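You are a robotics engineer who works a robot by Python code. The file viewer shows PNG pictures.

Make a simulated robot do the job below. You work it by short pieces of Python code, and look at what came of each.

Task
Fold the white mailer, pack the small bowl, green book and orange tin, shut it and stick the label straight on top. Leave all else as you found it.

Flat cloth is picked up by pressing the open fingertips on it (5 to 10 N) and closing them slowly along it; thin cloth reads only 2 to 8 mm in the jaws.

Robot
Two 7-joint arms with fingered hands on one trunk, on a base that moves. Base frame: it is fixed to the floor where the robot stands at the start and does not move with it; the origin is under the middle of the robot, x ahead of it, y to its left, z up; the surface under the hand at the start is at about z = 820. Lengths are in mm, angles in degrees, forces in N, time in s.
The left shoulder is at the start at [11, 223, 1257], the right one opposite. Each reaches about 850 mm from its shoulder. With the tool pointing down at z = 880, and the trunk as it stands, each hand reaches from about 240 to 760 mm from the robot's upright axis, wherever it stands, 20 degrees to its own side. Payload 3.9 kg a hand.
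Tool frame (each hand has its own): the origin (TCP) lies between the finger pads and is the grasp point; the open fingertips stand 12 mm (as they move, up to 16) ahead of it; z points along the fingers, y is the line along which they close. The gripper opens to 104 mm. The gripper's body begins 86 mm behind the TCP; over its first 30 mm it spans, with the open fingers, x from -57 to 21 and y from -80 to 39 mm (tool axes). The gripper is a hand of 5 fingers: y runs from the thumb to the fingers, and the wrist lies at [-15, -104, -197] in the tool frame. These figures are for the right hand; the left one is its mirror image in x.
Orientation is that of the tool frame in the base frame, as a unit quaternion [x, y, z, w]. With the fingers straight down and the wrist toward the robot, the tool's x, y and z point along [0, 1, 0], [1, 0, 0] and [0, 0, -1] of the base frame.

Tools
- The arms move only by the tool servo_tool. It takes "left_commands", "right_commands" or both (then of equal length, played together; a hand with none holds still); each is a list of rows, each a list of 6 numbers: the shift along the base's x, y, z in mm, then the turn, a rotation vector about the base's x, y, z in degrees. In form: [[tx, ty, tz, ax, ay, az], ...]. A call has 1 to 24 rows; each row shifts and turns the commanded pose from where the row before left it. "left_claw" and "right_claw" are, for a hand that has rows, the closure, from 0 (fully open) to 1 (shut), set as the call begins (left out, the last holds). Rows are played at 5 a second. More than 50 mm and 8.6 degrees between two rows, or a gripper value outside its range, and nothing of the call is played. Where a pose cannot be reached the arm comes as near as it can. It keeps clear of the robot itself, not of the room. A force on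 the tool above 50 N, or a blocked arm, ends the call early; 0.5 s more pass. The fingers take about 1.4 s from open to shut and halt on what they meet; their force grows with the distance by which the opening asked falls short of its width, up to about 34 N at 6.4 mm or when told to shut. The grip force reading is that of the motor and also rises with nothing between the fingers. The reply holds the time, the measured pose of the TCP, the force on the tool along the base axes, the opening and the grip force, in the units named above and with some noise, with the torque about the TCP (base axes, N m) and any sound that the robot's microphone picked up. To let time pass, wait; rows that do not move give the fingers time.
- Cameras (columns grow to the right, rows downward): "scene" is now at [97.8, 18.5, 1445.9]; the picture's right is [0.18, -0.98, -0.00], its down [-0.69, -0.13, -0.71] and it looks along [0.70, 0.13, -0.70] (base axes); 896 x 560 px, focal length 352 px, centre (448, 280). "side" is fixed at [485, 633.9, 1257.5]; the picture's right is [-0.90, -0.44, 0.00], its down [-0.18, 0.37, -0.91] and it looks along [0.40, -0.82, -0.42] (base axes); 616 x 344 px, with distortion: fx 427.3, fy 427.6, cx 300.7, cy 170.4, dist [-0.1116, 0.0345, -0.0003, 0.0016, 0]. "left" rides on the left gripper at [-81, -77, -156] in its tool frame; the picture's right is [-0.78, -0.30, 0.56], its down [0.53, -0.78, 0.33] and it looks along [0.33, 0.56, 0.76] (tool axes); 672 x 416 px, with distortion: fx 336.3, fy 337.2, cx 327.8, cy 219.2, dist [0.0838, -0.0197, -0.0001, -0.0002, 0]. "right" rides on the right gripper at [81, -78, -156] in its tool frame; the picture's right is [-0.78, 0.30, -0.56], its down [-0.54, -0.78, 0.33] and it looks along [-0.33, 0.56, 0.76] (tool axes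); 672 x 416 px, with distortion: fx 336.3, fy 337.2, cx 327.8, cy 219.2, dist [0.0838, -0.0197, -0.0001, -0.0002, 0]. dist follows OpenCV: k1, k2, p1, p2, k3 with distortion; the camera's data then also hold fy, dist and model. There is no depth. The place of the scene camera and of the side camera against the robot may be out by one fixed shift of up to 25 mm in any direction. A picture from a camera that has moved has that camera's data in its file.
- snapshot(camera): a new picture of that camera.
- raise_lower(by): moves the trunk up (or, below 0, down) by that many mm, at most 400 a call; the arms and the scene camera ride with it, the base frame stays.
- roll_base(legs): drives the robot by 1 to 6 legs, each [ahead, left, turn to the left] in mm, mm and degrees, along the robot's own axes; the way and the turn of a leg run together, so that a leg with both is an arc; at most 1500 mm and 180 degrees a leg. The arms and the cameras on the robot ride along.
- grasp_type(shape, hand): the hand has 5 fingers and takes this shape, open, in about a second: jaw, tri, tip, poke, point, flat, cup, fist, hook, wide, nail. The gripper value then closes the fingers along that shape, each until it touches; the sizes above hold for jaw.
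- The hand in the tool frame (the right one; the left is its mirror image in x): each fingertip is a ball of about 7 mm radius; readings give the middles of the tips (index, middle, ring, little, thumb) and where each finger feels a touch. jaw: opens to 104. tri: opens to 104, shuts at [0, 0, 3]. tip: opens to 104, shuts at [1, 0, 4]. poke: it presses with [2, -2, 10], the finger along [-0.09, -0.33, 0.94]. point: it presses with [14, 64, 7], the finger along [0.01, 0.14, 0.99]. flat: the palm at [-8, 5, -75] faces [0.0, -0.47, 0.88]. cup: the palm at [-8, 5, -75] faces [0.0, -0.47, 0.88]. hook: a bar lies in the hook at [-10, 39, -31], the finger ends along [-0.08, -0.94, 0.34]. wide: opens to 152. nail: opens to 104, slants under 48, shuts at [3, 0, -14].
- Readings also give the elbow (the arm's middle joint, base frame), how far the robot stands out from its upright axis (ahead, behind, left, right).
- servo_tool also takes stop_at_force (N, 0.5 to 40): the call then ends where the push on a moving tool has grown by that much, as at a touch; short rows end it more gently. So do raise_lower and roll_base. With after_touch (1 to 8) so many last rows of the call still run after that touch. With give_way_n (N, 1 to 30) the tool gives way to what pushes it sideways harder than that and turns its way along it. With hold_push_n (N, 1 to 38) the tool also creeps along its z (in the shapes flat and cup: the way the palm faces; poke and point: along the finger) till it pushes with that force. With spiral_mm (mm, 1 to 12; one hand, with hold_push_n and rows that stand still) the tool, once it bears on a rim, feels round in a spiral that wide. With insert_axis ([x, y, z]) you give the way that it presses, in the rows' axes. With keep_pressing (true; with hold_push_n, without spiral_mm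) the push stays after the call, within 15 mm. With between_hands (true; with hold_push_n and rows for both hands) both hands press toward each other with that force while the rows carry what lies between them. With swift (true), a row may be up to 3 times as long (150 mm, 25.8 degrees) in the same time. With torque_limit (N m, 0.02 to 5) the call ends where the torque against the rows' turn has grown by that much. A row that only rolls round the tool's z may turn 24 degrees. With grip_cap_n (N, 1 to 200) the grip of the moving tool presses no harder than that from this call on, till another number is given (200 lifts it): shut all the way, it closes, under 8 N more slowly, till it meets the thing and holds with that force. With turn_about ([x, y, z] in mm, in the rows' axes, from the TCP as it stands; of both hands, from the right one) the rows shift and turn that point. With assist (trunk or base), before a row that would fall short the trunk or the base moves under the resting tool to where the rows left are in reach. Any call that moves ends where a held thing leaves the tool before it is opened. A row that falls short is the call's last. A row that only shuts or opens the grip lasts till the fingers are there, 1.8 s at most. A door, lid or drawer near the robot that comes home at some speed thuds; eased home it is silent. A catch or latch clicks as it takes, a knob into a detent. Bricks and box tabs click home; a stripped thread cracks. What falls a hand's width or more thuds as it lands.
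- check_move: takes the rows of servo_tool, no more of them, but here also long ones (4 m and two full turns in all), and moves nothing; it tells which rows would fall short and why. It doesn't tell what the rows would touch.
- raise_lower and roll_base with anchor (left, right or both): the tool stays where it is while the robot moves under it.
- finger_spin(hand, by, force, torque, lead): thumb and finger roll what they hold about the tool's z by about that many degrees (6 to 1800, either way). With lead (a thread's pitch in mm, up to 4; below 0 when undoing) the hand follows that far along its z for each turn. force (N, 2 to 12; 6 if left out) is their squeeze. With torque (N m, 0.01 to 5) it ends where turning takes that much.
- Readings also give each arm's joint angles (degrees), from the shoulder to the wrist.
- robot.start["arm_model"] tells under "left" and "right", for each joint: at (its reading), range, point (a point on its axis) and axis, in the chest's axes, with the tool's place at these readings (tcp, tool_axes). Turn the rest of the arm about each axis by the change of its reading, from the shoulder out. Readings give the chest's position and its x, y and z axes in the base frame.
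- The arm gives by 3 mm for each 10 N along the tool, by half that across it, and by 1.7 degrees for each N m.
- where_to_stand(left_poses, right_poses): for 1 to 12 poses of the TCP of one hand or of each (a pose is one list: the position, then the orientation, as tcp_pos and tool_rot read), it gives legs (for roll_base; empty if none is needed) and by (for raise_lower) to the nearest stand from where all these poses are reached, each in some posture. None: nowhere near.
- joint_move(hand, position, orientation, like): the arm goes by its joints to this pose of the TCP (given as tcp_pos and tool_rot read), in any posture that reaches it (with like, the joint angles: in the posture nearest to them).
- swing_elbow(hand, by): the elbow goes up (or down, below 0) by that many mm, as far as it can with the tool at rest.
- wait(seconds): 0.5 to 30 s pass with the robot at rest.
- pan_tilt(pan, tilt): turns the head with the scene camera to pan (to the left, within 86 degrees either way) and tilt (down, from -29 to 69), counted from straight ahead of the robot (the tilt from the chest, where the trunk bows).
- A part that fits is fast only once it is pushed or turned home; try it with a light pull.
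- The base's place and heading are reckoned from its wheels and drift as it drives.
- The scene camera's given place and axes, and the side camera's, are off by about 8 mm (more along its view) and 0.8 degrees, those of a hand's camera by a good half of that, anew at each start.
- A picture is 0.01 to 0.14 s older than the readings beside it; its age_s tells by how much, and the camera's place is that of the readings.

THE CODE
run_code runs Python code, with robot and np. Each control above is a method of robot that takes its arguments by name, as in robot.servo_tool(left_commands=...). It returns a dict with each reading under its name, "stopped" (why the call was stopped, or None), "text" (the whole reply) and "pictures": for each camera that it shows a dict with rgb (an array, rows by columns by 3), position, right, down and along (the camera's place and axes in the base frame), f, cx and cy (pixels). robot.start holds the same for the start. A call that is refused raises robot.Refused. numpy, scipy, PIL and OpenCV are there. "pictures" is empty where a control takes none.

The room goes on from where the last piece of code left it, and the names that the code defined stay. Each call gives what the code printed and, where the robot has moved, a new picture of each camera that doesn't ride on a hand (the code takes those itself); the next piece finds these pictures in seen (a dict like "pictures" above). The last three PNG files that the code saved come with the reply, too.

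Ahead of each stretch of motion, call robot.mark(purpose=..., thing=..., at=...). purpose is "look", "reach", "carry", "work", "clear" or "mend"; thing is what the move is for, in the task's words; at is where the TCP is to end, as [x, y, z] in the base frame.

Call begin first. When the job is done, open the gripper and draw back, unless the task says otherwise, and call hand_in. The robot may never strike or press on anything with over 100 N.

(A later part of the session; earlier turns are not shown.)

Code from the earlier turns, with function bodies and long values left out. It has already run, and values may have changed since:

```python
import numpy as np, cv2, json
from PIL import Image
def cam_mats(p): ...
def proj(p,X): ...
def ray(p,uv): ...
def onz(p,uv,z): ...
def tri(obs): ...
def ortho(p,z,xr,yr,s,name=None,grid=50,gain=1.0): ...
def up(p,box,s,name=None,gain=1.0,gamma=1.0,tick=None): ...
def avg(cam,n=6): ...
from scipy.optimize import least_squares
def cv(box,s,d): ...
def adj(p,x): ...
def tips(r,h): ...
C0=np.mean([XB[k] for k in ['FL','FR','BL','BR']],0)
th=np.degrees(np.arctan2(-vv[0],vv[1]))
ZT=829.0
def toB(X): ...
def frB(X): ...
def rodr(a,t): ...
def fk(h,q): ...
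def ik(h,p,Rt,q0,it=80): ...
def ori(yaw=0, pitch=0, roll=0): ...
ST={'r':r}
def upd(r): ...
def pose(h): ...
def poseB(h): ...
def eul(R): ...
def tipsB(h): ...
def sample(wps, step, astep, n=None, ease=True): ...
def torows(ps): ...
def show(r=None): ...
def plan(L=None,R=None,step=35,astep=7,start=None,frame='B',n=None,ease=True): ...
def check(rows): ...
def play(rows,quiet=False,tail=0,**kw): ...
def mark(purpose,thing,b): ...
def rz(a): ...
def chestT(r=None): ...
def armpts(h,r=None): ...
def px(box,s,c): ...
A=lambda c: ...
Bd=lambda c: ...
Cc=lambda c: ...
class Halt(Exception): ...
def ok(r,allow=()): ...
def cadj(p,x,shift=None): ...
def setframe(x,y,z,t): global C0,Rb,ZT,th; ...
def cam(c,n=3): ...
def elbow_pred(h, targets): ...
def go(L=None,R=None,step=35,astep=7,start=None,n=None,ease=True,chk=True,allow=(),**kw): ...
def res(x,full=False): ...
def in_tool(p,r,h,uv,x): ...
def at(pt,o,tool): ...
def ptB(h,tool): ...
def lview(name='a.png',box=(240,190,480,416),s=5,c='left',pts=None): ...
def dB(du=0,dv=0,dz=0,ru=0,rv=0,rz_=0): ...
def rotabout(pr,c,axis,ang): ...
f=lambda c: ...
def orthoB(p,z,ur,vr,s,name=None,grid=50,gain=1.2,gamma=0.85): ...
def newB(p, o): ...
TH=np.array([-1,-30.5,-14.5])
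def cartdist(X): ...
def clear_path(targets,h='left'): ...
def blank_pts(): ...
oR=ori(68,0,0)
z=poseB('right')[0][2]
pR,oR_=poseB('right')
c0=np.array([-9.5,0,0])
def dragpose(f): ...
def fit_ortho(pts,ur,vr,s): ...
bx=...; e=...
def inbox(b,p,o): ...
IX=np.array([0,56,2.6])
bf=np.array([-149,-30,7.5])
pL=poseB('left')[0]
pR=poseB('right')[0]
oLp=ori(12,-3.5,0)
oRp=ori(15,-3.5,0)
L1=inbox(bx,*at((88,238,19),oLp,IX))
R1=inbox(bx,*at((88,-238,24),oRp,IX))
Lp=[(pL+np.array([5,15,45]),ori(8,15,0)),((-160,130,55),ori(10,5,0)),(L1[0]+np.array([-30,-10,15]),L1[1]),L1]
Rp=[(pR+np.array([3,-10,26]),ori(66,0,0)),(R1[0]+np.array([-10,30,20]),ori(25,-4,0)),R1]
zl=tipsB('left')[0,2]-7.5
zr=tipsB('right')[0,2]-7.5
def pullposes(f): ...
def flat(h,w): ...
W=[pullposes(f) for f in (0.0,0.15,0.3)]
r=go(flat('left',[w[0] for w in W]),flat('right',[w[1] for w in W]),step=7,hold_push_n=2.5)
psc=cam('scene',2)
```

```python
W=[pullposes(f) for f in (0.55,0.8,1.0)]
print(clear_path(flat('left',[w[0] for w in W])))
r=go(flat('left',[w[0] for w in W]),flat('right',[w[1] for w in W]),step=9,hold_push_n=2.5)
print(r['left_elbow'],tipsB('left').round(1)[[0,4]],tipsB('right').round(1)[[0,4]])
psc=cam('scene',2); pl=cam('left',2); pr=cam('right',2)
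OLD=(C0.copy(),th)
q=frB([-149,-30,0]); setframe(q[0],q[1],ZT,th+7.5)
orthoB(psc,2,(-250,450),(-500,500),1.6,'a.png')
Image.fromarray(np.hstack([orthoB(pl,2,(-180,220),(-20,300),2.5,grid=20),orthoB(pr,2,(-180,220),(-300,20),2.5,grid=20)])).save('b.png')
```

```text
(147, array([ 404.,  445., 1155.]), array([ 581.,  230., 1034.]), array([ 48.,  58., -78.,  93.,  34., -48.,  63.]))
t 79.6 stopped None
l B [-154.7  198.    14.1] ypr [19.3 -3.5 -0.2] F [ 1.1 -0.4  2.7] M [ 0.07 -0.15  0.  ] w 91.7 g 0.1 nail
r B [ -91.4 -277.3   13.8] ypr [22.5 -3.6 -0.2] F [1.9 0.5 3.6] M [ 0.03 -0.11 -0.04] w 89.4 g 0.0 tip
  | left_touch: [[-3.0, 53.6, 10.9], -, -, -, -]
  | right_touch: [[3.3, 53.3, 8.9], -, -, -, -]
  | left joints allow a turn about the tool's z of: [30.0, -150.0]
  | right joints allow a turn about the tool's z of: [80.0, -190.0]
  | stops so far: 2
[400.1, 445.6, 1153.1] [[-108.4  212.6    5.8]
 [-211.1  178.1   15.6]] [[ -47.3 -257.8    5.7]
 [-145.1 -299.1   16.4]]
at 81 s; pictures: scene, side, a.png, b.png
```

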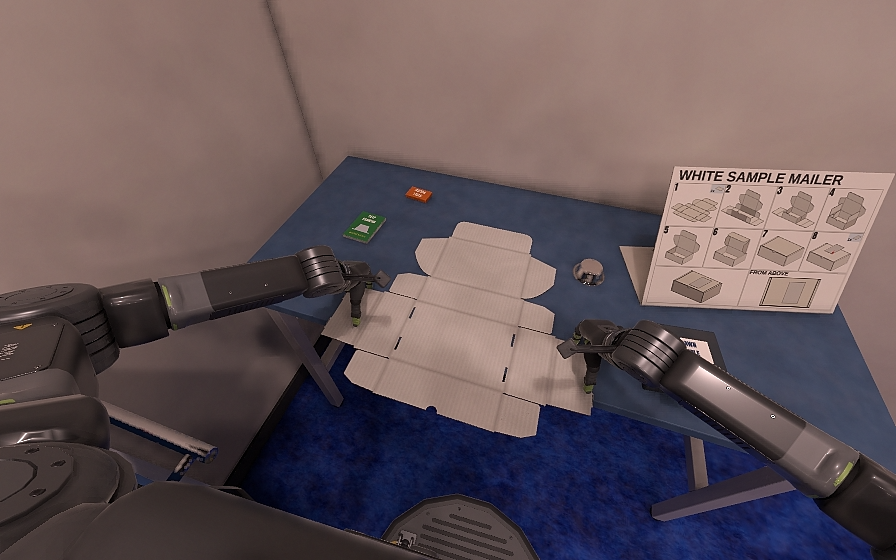

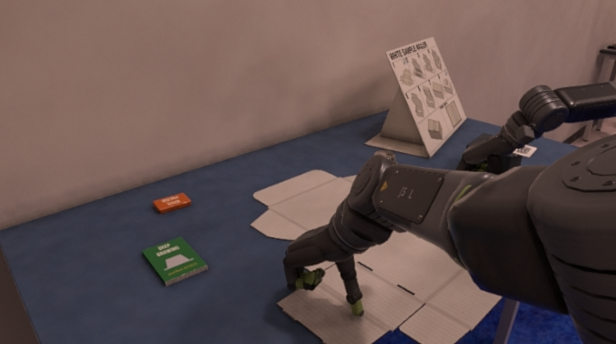

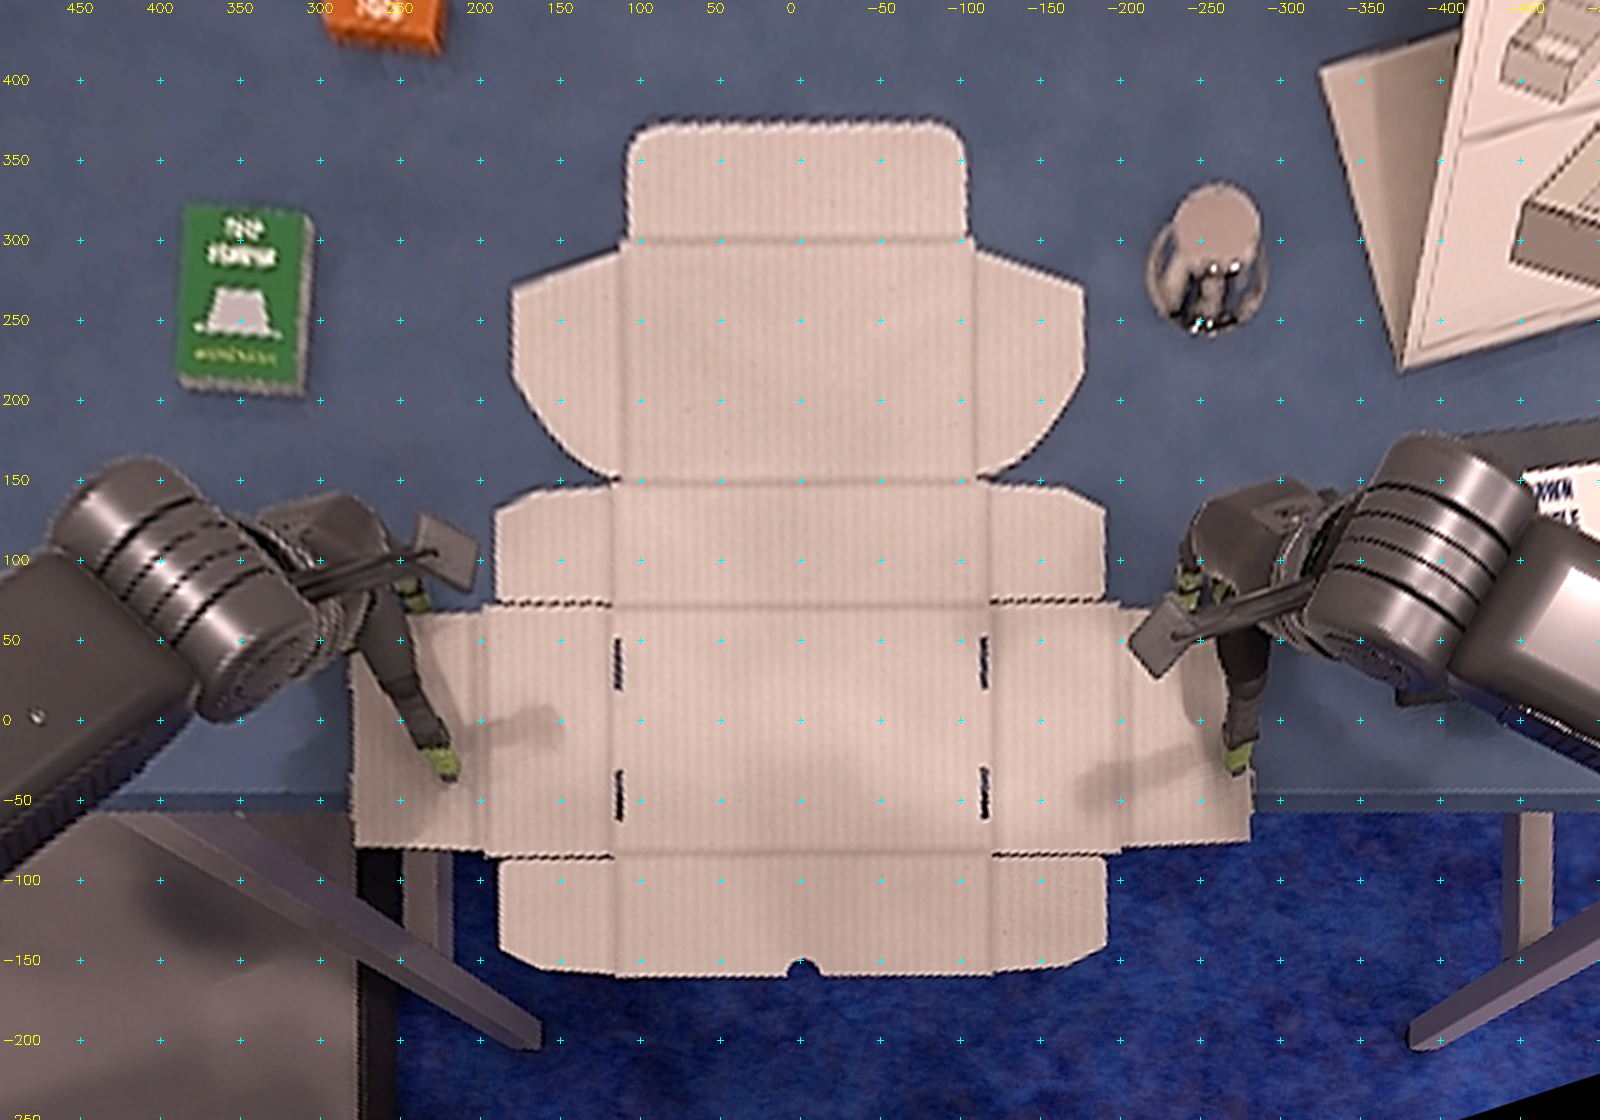

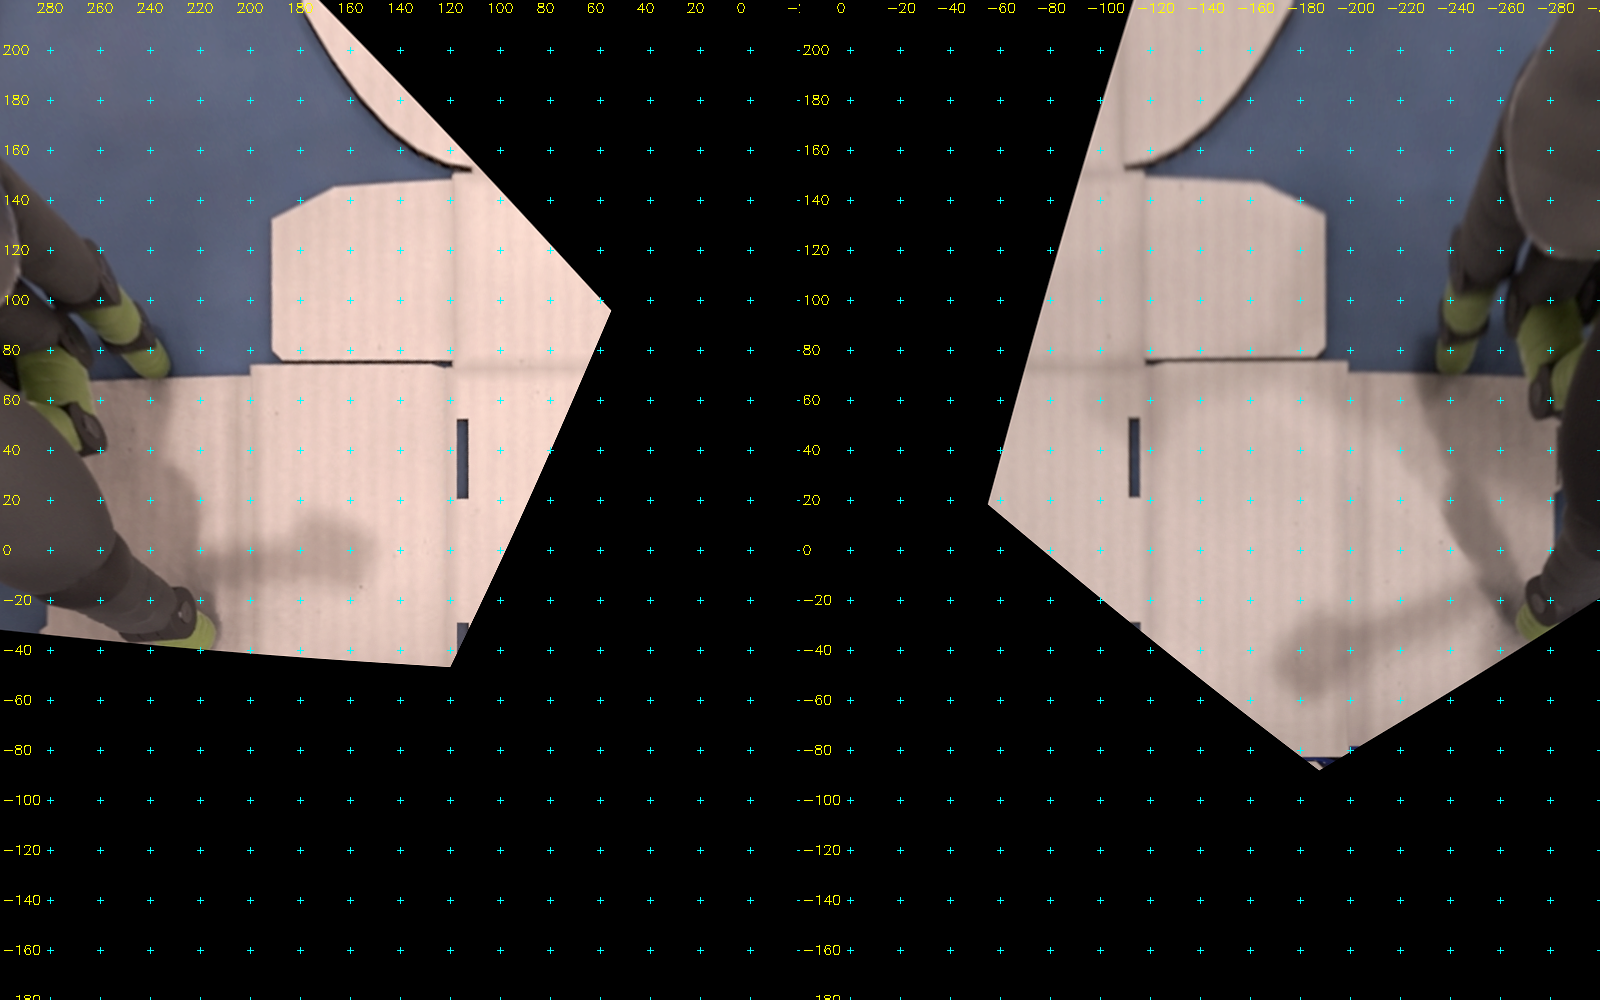

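```python
q=frB([-4.3,0.5,0]); setframe(q[0],q[1],ZT,th+0.15)
oL=ori(0,22,0); pL,oL0=poseB('left'); pR,oR0=poseB('right')
Lp=[(pL+np.array([2,0,25]),oL0),((-70,170,60),ori(6,8,0)),at((-178,90,22),oL,TH),at((-176,74,-8),oL,TH)]
oR=ori(78,-0.5,0)
Rp=[(pR+np.array([2,0,28]),oR0),((22,-130,48),ori(55,-1,0)),((22,-42,26),oR)]
print(clear_path(Lp))
assert clear_path(Lp)[0]>35
mark('reach','white mailer, front wall',at((-140,72,-12),oL,TH)[0])
go(Lp,Rp,step=35,left_claw=0.56)
print(tipsB('left').round(1)[[0,4]],tipsB('right').round(1)[[0,4]],ST['r']['left_elbow'])
def press(h,force,ztip=9.0,keep=True,k=0):
    z=tipsB(h)[k,2]-ztip
    return ok(play({h+'_commands':[dB(0,0,-z*f) for f in (0.45,0.35,0.2)]+[dB()]*2},hold_push_n=force,keep_pressing=keep))
mark('work','hold the white mailer down',(22,-42,11))
press('right',8)
pl=lview(box=(0,0,672,416),s=2)
```

```text
(36, array([ 311.,  467., 1086.]), array([302., 194., 954.]), array([ 14.,  56., -83., 121., -43., -65., 102.]))
t 84.6 stopped None
l B [-141.3   75.3  -11.9] ypr [ 0.4 21.6 -0.2] F [-0.8  0.4 -0.2] M [-0.01 -0.01  0.01] w 44.7 g 0.1 nail
r B [ 19.1 -43.3  26. ] ypr [78.  -0.8  0.2] F [-0.1 -0.3  0.6] M [ 0.02 -0.    0.01] w 93.8 g 0.1 tip
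  | left joints allow a turn about the tool's z of: [100.0, -130.0]
  | right joints allow a turn about the tool's z of: [120.0, -60.0]
  | stops so far: 2
[[-118.8   74.3   12.9]
 [-174.1   74.1   -9. ]] [[  30.     9.    21.1]
 [   6.5 -100.    25.8]] [307.3, 464.4, 1086.9]
t 86.3 stopped None
l B [-142.3   75.   -10.3] ypr [ 0.5 21.6 -0.2] F [ 0.5 -0.4  0. ] M [ 0.02 -0.02  0.03] w 44.7 g 0.2 nail
r B [ 18.1 -43.6   9.4] ypr [77.7 -0.1  0.1] F [-0.8 -2.7  8.8] M [ 0.11 -0.03 -0.04] w 96.8 g 0.1 tip
  | left_mean force: [-0.07, -0.04, -0.03]
  | right_mean force: [-1.97, -2.26, 10.1]
  | right_still pressing with: 8
  | right_touch: [[0.0, 58.4, 6.8], -, -, -, [0.2, -58.7, 8.0]]
  | right joints allow a turn about the tool's z of: [110.0, -60.0]
  | stops so far: 2
at 87 s; pictures: scene, side, a.png
```

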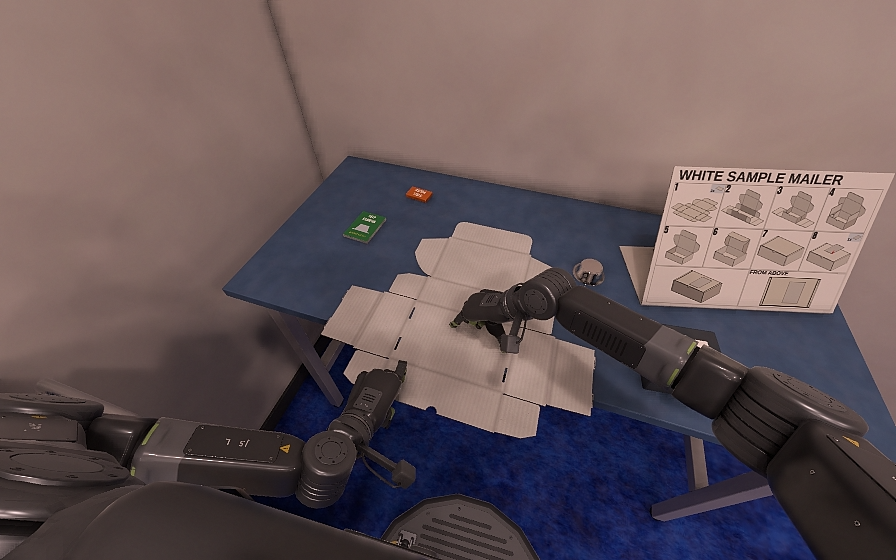

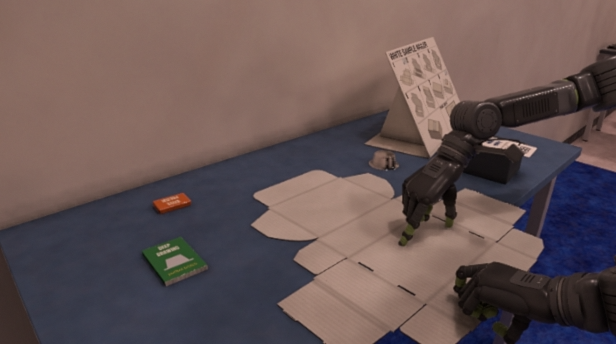

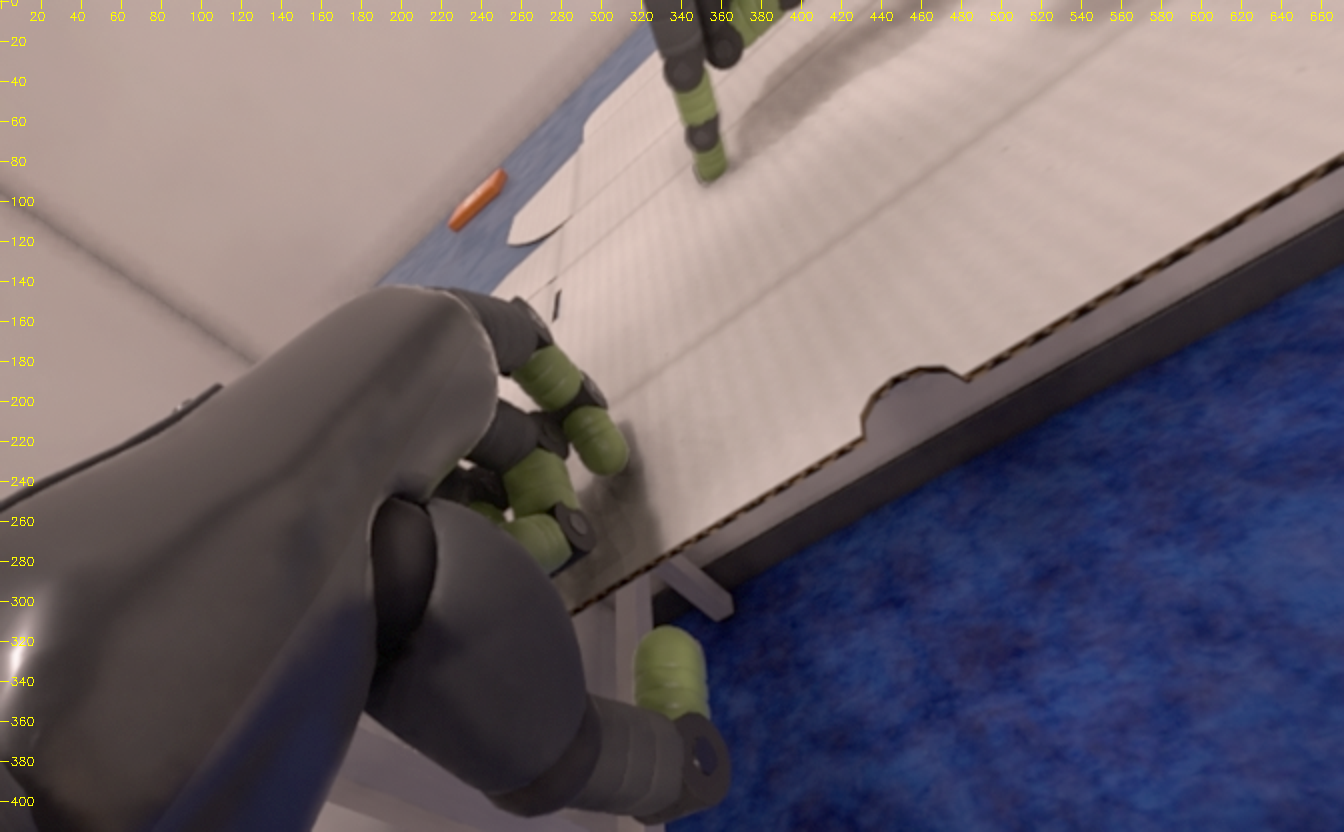

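```python
def fw(t,rho=66,off=8.5,v=74,pitch=None):
    a=np.radians(t); e=np.array([-np.cos(a),0,np.sin(a)]); n=np.array([-np.sin(a),0,-np.cos(a)])
    if pitch is None: pitch=22-max(t,0)*0.15
    return at(np.array([-77,v,1.5])+rho*e+off*n,ori(0,pitch,0),TH)
mark('work','white mailer, front wall',fw(115)[0])
r=go(L=[fw(-3.5)]+[fw(t,rho=66-t*0.06) for t in range(5,76,10)],step=12,tail=4)
print(tipsB('left').round(1)[[0,4]])
pl=lview(box=(0,0,672,416),s=2); pr=lview('b.png',box=(0,0,672,416),s=2,c='right')
```

```text
t 90.9 stopped None
l B [-69.5  77.4  47.7] ypr [-0.3 11.   0.2] F [-5.8  3.1 -2.4] M [-0.01 -0.11 -0.12] w 45.5 g 0.0 nail
r B [ 24.1 -43.8  16.6] ypr [78.1 -0.6 -0.2] F [5.  0.1 7.7] M [-0.24  0.03  0.1 ] w 95.5 g 0.1 tip
  | left_mean force: [-3.16, 4.83, -2.5]
  | left_touch: [-, -, -, -, [-1.2, -25.1, -17.3]]
  | right_mean force: [4.35, -2.56, 8.69]
  | right_still pressing with: 8
  | right_touch: [[1.2, 59.9, 6.8], -, -, -, [2.2, -63.5, 8.2]]
  | left joints allow a turn about the tool's z of: [70.0, -100.0]
  | stops so far: 2
[[ -42.9   76.1   68. ]
 [-101.3   76.5   56.6]]
at 93 s; pictures: scene, side, a.png, b.png
```

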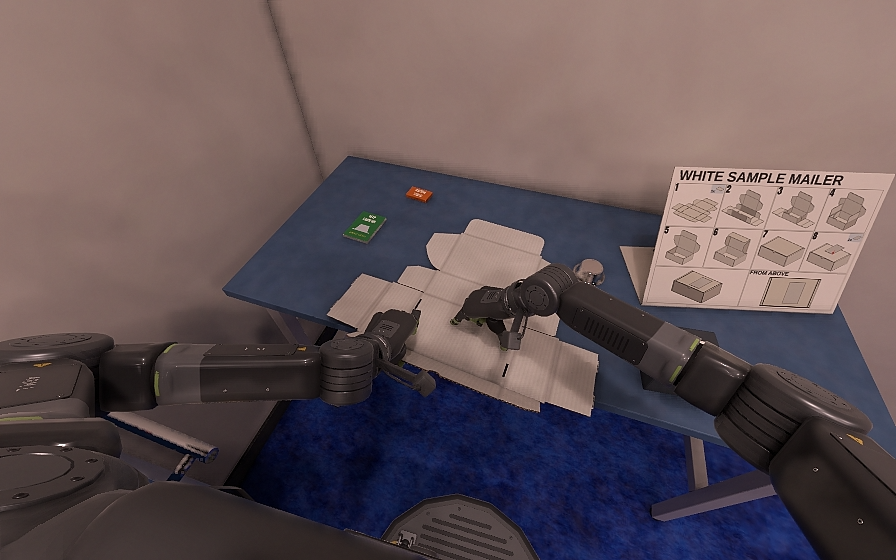

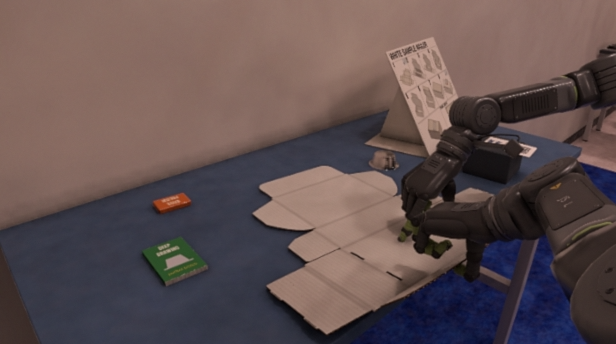

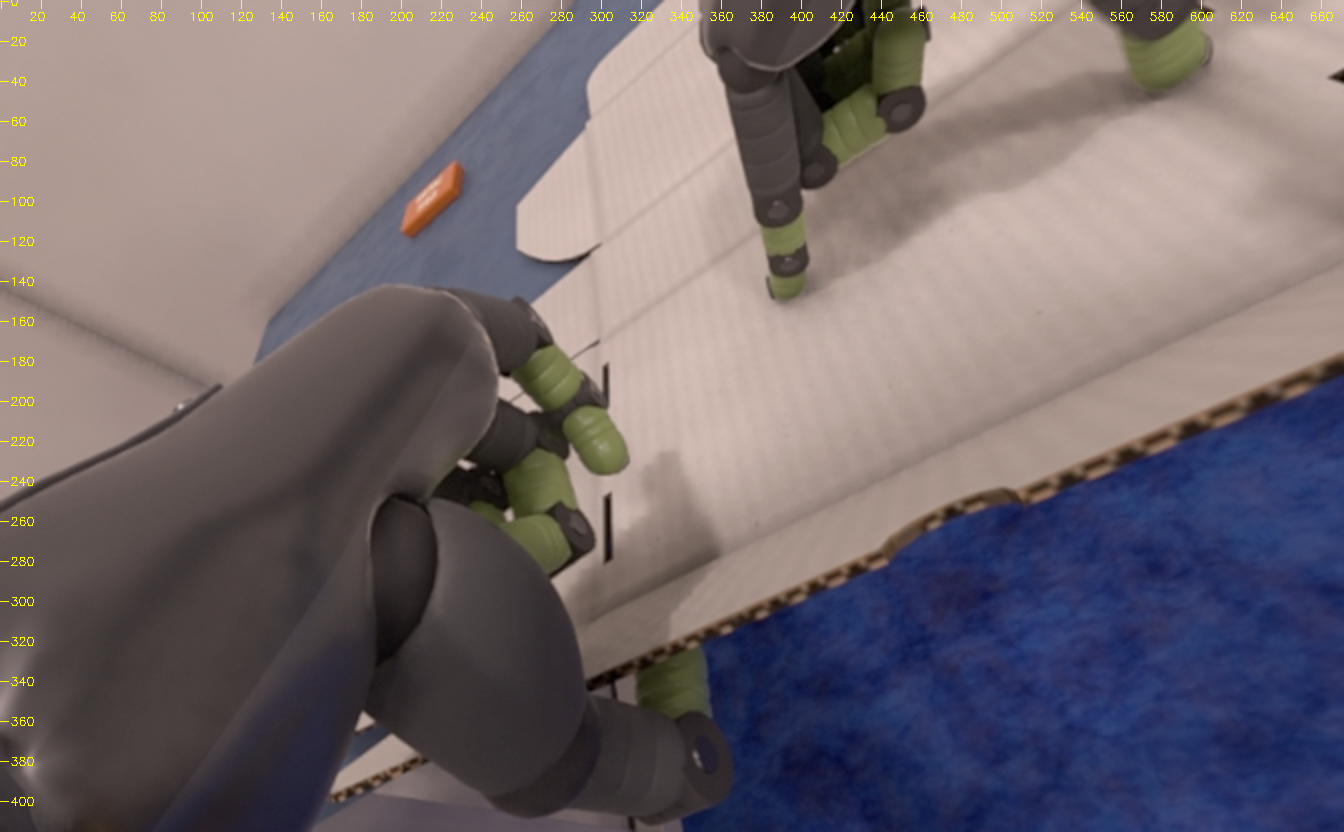

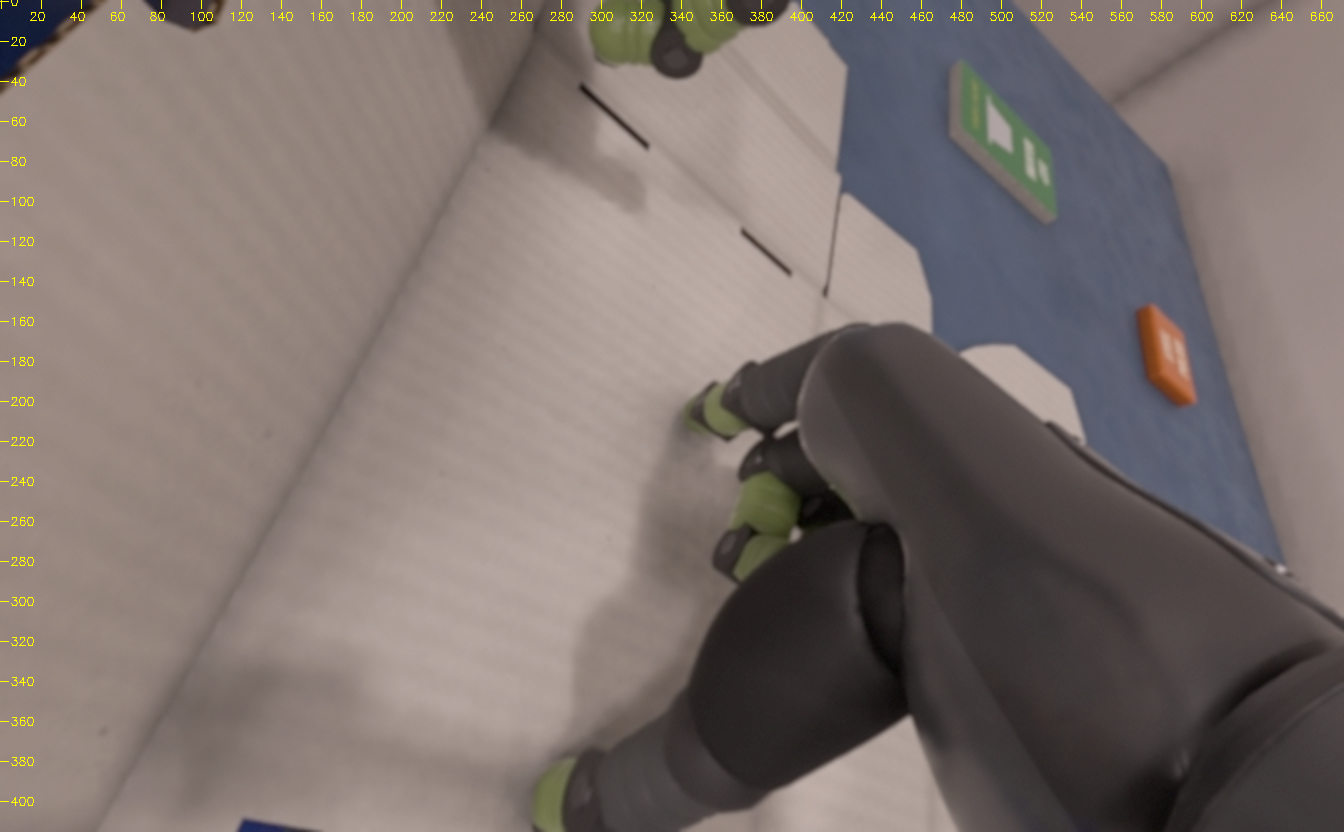

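```python
mark('work','hold the white mailer down',(24,-44,9))
r=ok(play({'right_commands':[dB()]*6},hold_push_n=20,keep_pressing=True))
print(tipsB('right').round(1)[[0,4]],tipsB('left').round(1)[[0,4]])
psc=cam('scene',1); pl=lview('b.png',box=(0,0,672,416),s=2)
orthoB(psc,2,(-250,450),(-500,500),1.6,'a.png')
```

```text
t 94.8 stopped None
l B [-67.4  76.5  48.2] ypr [-0.3 11.3  0.3] F [-2.1  0.5 -4.9] M [ 0.01 -0.11  0.02] w 45.7 g 0.1 nail
r B [ 22.  -42.3   9.4] ypr [77.8 -0.8 -0. ] F [ 1.5 -1.8 15. ] M [-0.26  0.1  -0.1 ] w 86.5 g 0.1 tip
  | left_mean force: [-1.52, 2.06, -4.67]
  | left_touch: [-, -, -, -, [-2.4, -25.8, -16.5]]
  | right_mean force: [1.44, -2.67, 13.63]
  | right_still pressing with: 20
  | right_touch: [[0.9, 62.4, 6.0], -, -, -, [4.1, -64.2, 6.6]]
  | right joints allow a turn about the tool's z of: [110.0, -60.0]
  | stops so far: 2
[[ 35.1  18.3   7.1]
 [  8.9 -99.8  10.2]] [[ -40.9   75.1   68.6]
 [-101.    74.7   56.6]]
at 96 s; pictures: scene, side, b.png, a.png
```

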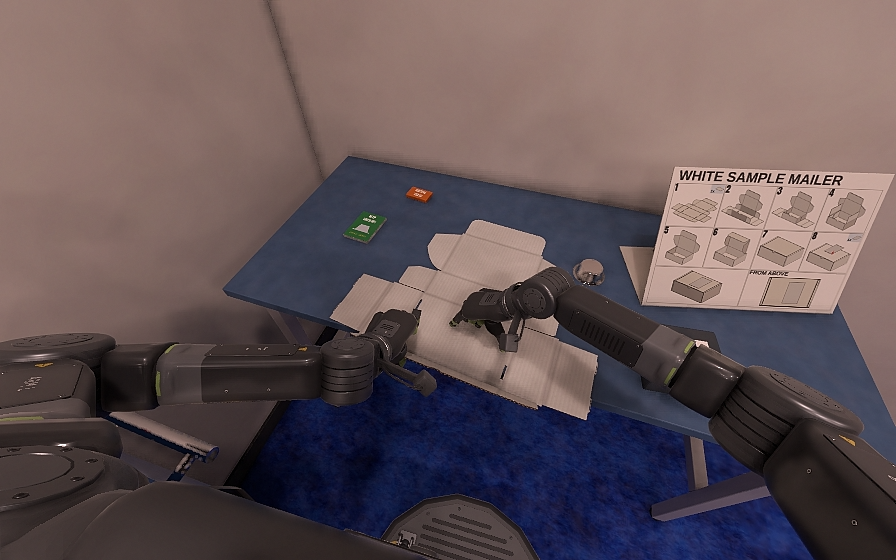

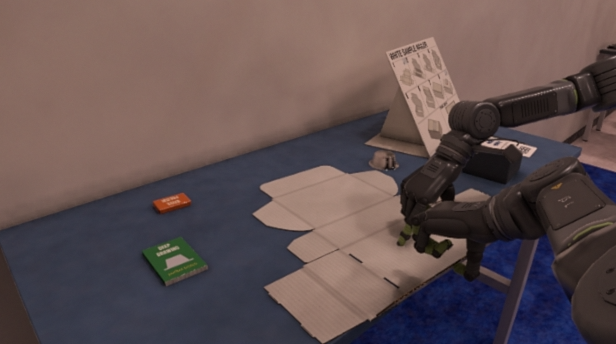

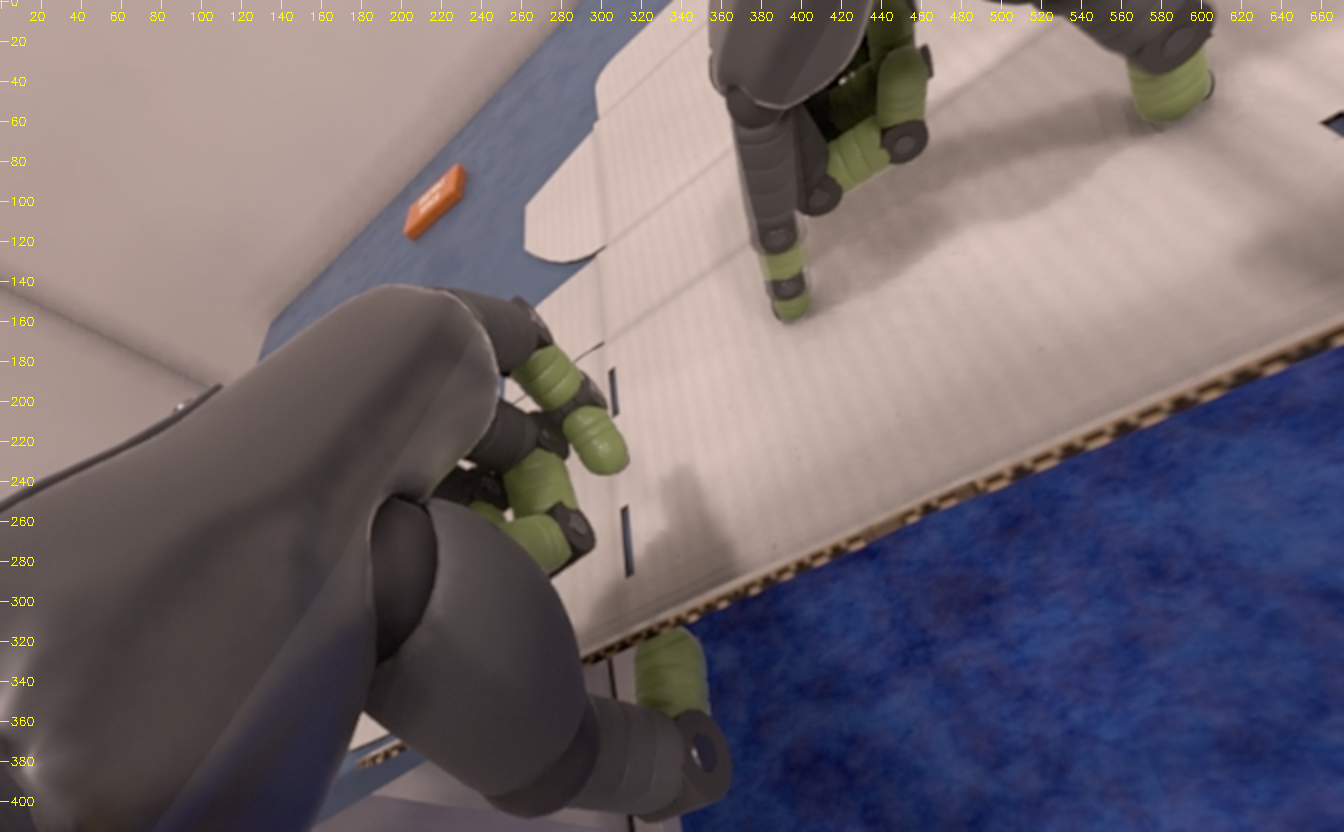

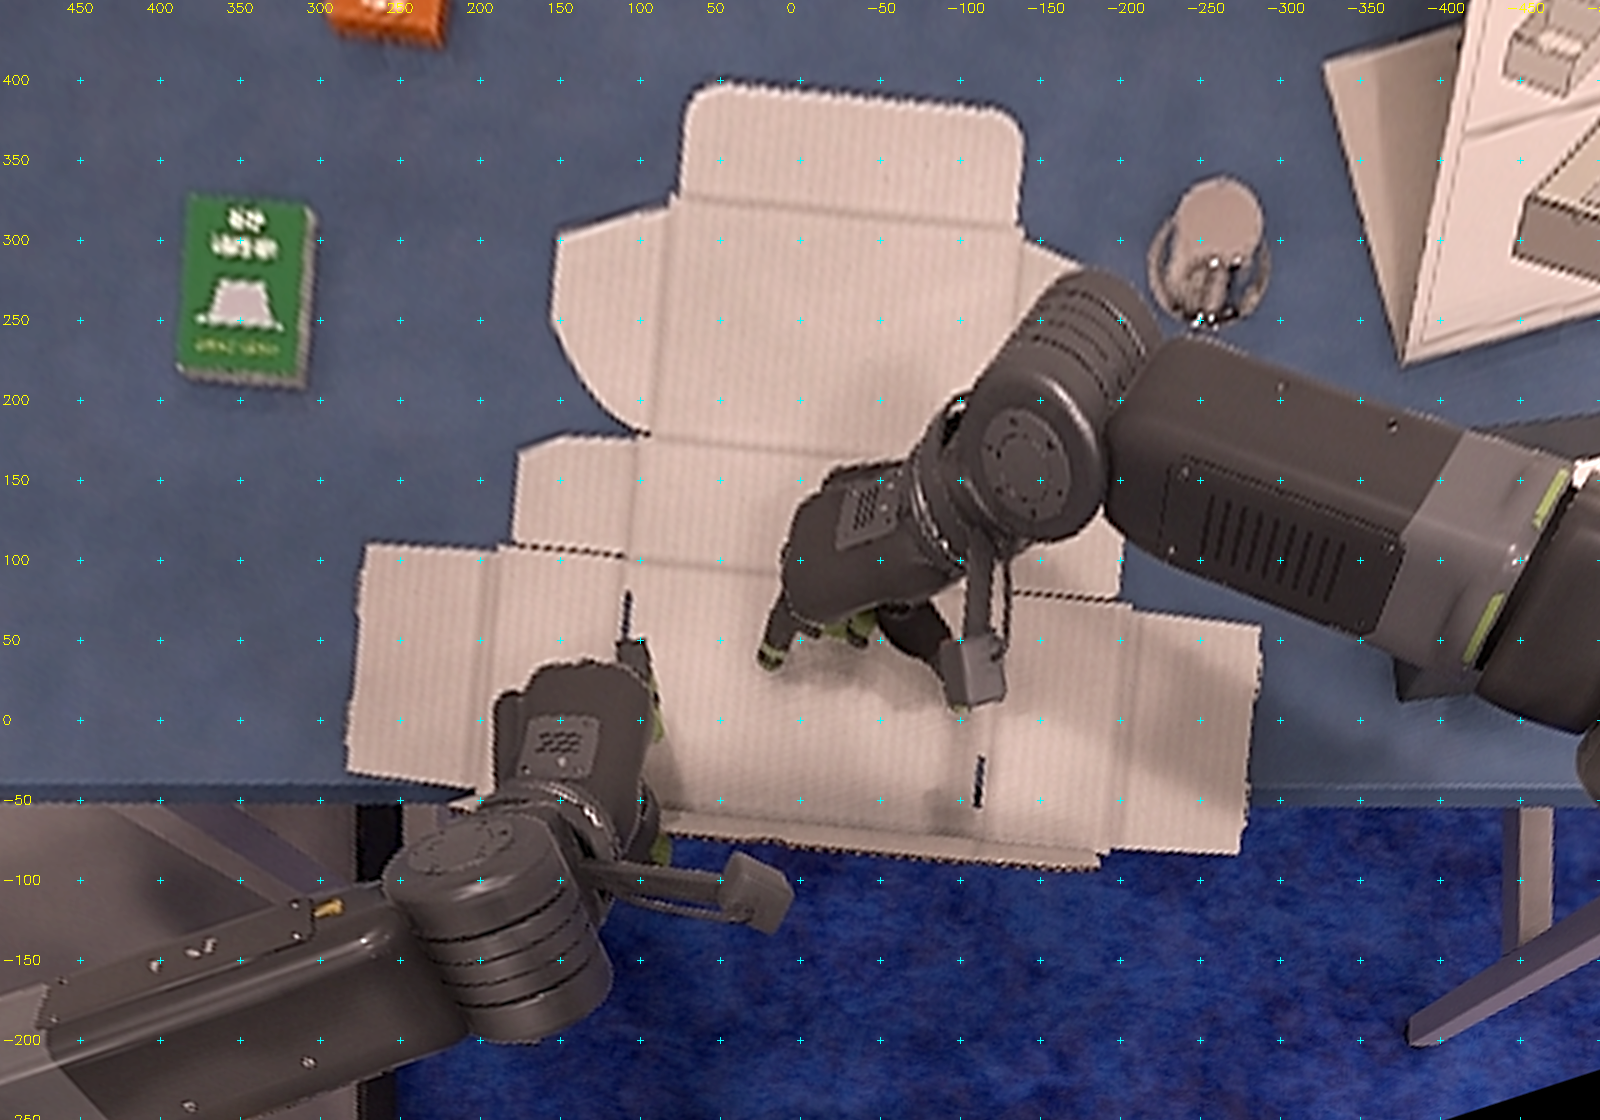

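```python
bx,e=fit_ortho(dict(sL2=(627,614),sR1=(979,782),iLf=(347,770),iLb=(365,544),iRf=(1240,853),iRb=(1261,627),BL=(625,556),beLo=(518,454),lhL=(651,434),dLt=(558,236)),(-250,450),(-500,500),1.6); print(bx,e)
TABLE=(frB([-42,0,0]),th)   # a point on the table's edge, and its heading
def reframe(b):
    q=frB([b[0],b[1],0]); setframe(q[0],q[1],ZT,th+b[2])
def edge_u(v):
    p0=toB(TABLE[0]); return p0[0]-(v-p0[1])*np.tan(np.radians(TABLE[1]-th))
reframe(bx); print('table edge u at v=-200,0,200',[round(edge_u(v)) for v in (-200,0,200)])
t=tipsB('left')[4]; print(t,np.hypot(t[0]+77,t[2]-1.5),np.degrees(np.arctan2(t[2]-1.5,-(t[0]+77))),tipsB('right')[[0,4]].round())
vv=t[1]
def fw(t,rho=62,off=8.5,v=vv,pitch=None,yaw=4):
    a=np.radians(t); e=np.array([-np.cos(a),0,np.sin(a)]); n=np.array([-np.sin(a),0,-np.cos(a)])
    if pitch is None: pitch=20-max(t,0)*0.14
    return at(np.array([-77,v,1.5])+rho*e+off*n,ori(yaw,pitch,0),TH)
mark('work','white mailer, front wall',fw(112)[0])
r=go(L=[fw(72,63),fw(82,61),fw(92,60),fw(102,60),fw(112,60)],step=9,tail=3)
print(tipsB('left').round(1)[[0,4]],tipsB('right').round(1)[[0,4]])
pl=lview('b.png',box=(0,0,672,416),s=2); psc=cam('scene',1)
orthoB(psc,2,(-250,450),(-500,500),1.6,'a.png')
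```

```text
[13.65349494 -1.6766397  -5.28431958] 2.1860047562940395
table edge u at v=-200,0,200 [-37, -56, -74]
[-121.21615732   65.48256296   56.55163821] 70.60985368767894 51.22940361019044 [[ 19.  22.   7.]
 [  4. -98.  10.]]
t 98.4 stopped None
l B [-32.3  66.8  50.8] ypr [ 4.1  4.3 -0.3] F [-3.8  0.2  0.2] M [ 0.01 -0.03  0.  ] w 46.4 g 0.0 nail
r B [ 11.5 -37.1  11. ] ypr [83.  -0.2 -0.1] F [ 1.9  0.8 19.9] M [-0.22  0.02 -0.16] w 95.5 g 0.1 tip
  | left_mean force: [-3.6, 2.01, 0.37]
  | left_touch: [-, -, -, -, [2.3, -26.0, -5.1]]
  | right_mean force: [2.64, -0.08, 20.18]
  | right_still pressing with: 20
  | right_touch: [[-0.1, 57.9, 7.2], -, -, -, [2.8, -65.9, 7.8]]
  | left joints allow a turn about the tool's z of: [50.0, -70.0]
  | stops so far: 2
[[ -3.5  67.7  67.8]
 [-64.6  63.6  63.5]] [[ 18.7  19.7   8.2]
 [  4.5 -96.   10.3]]
at 100 s; pictures: scene, side, b.png, a.png
```

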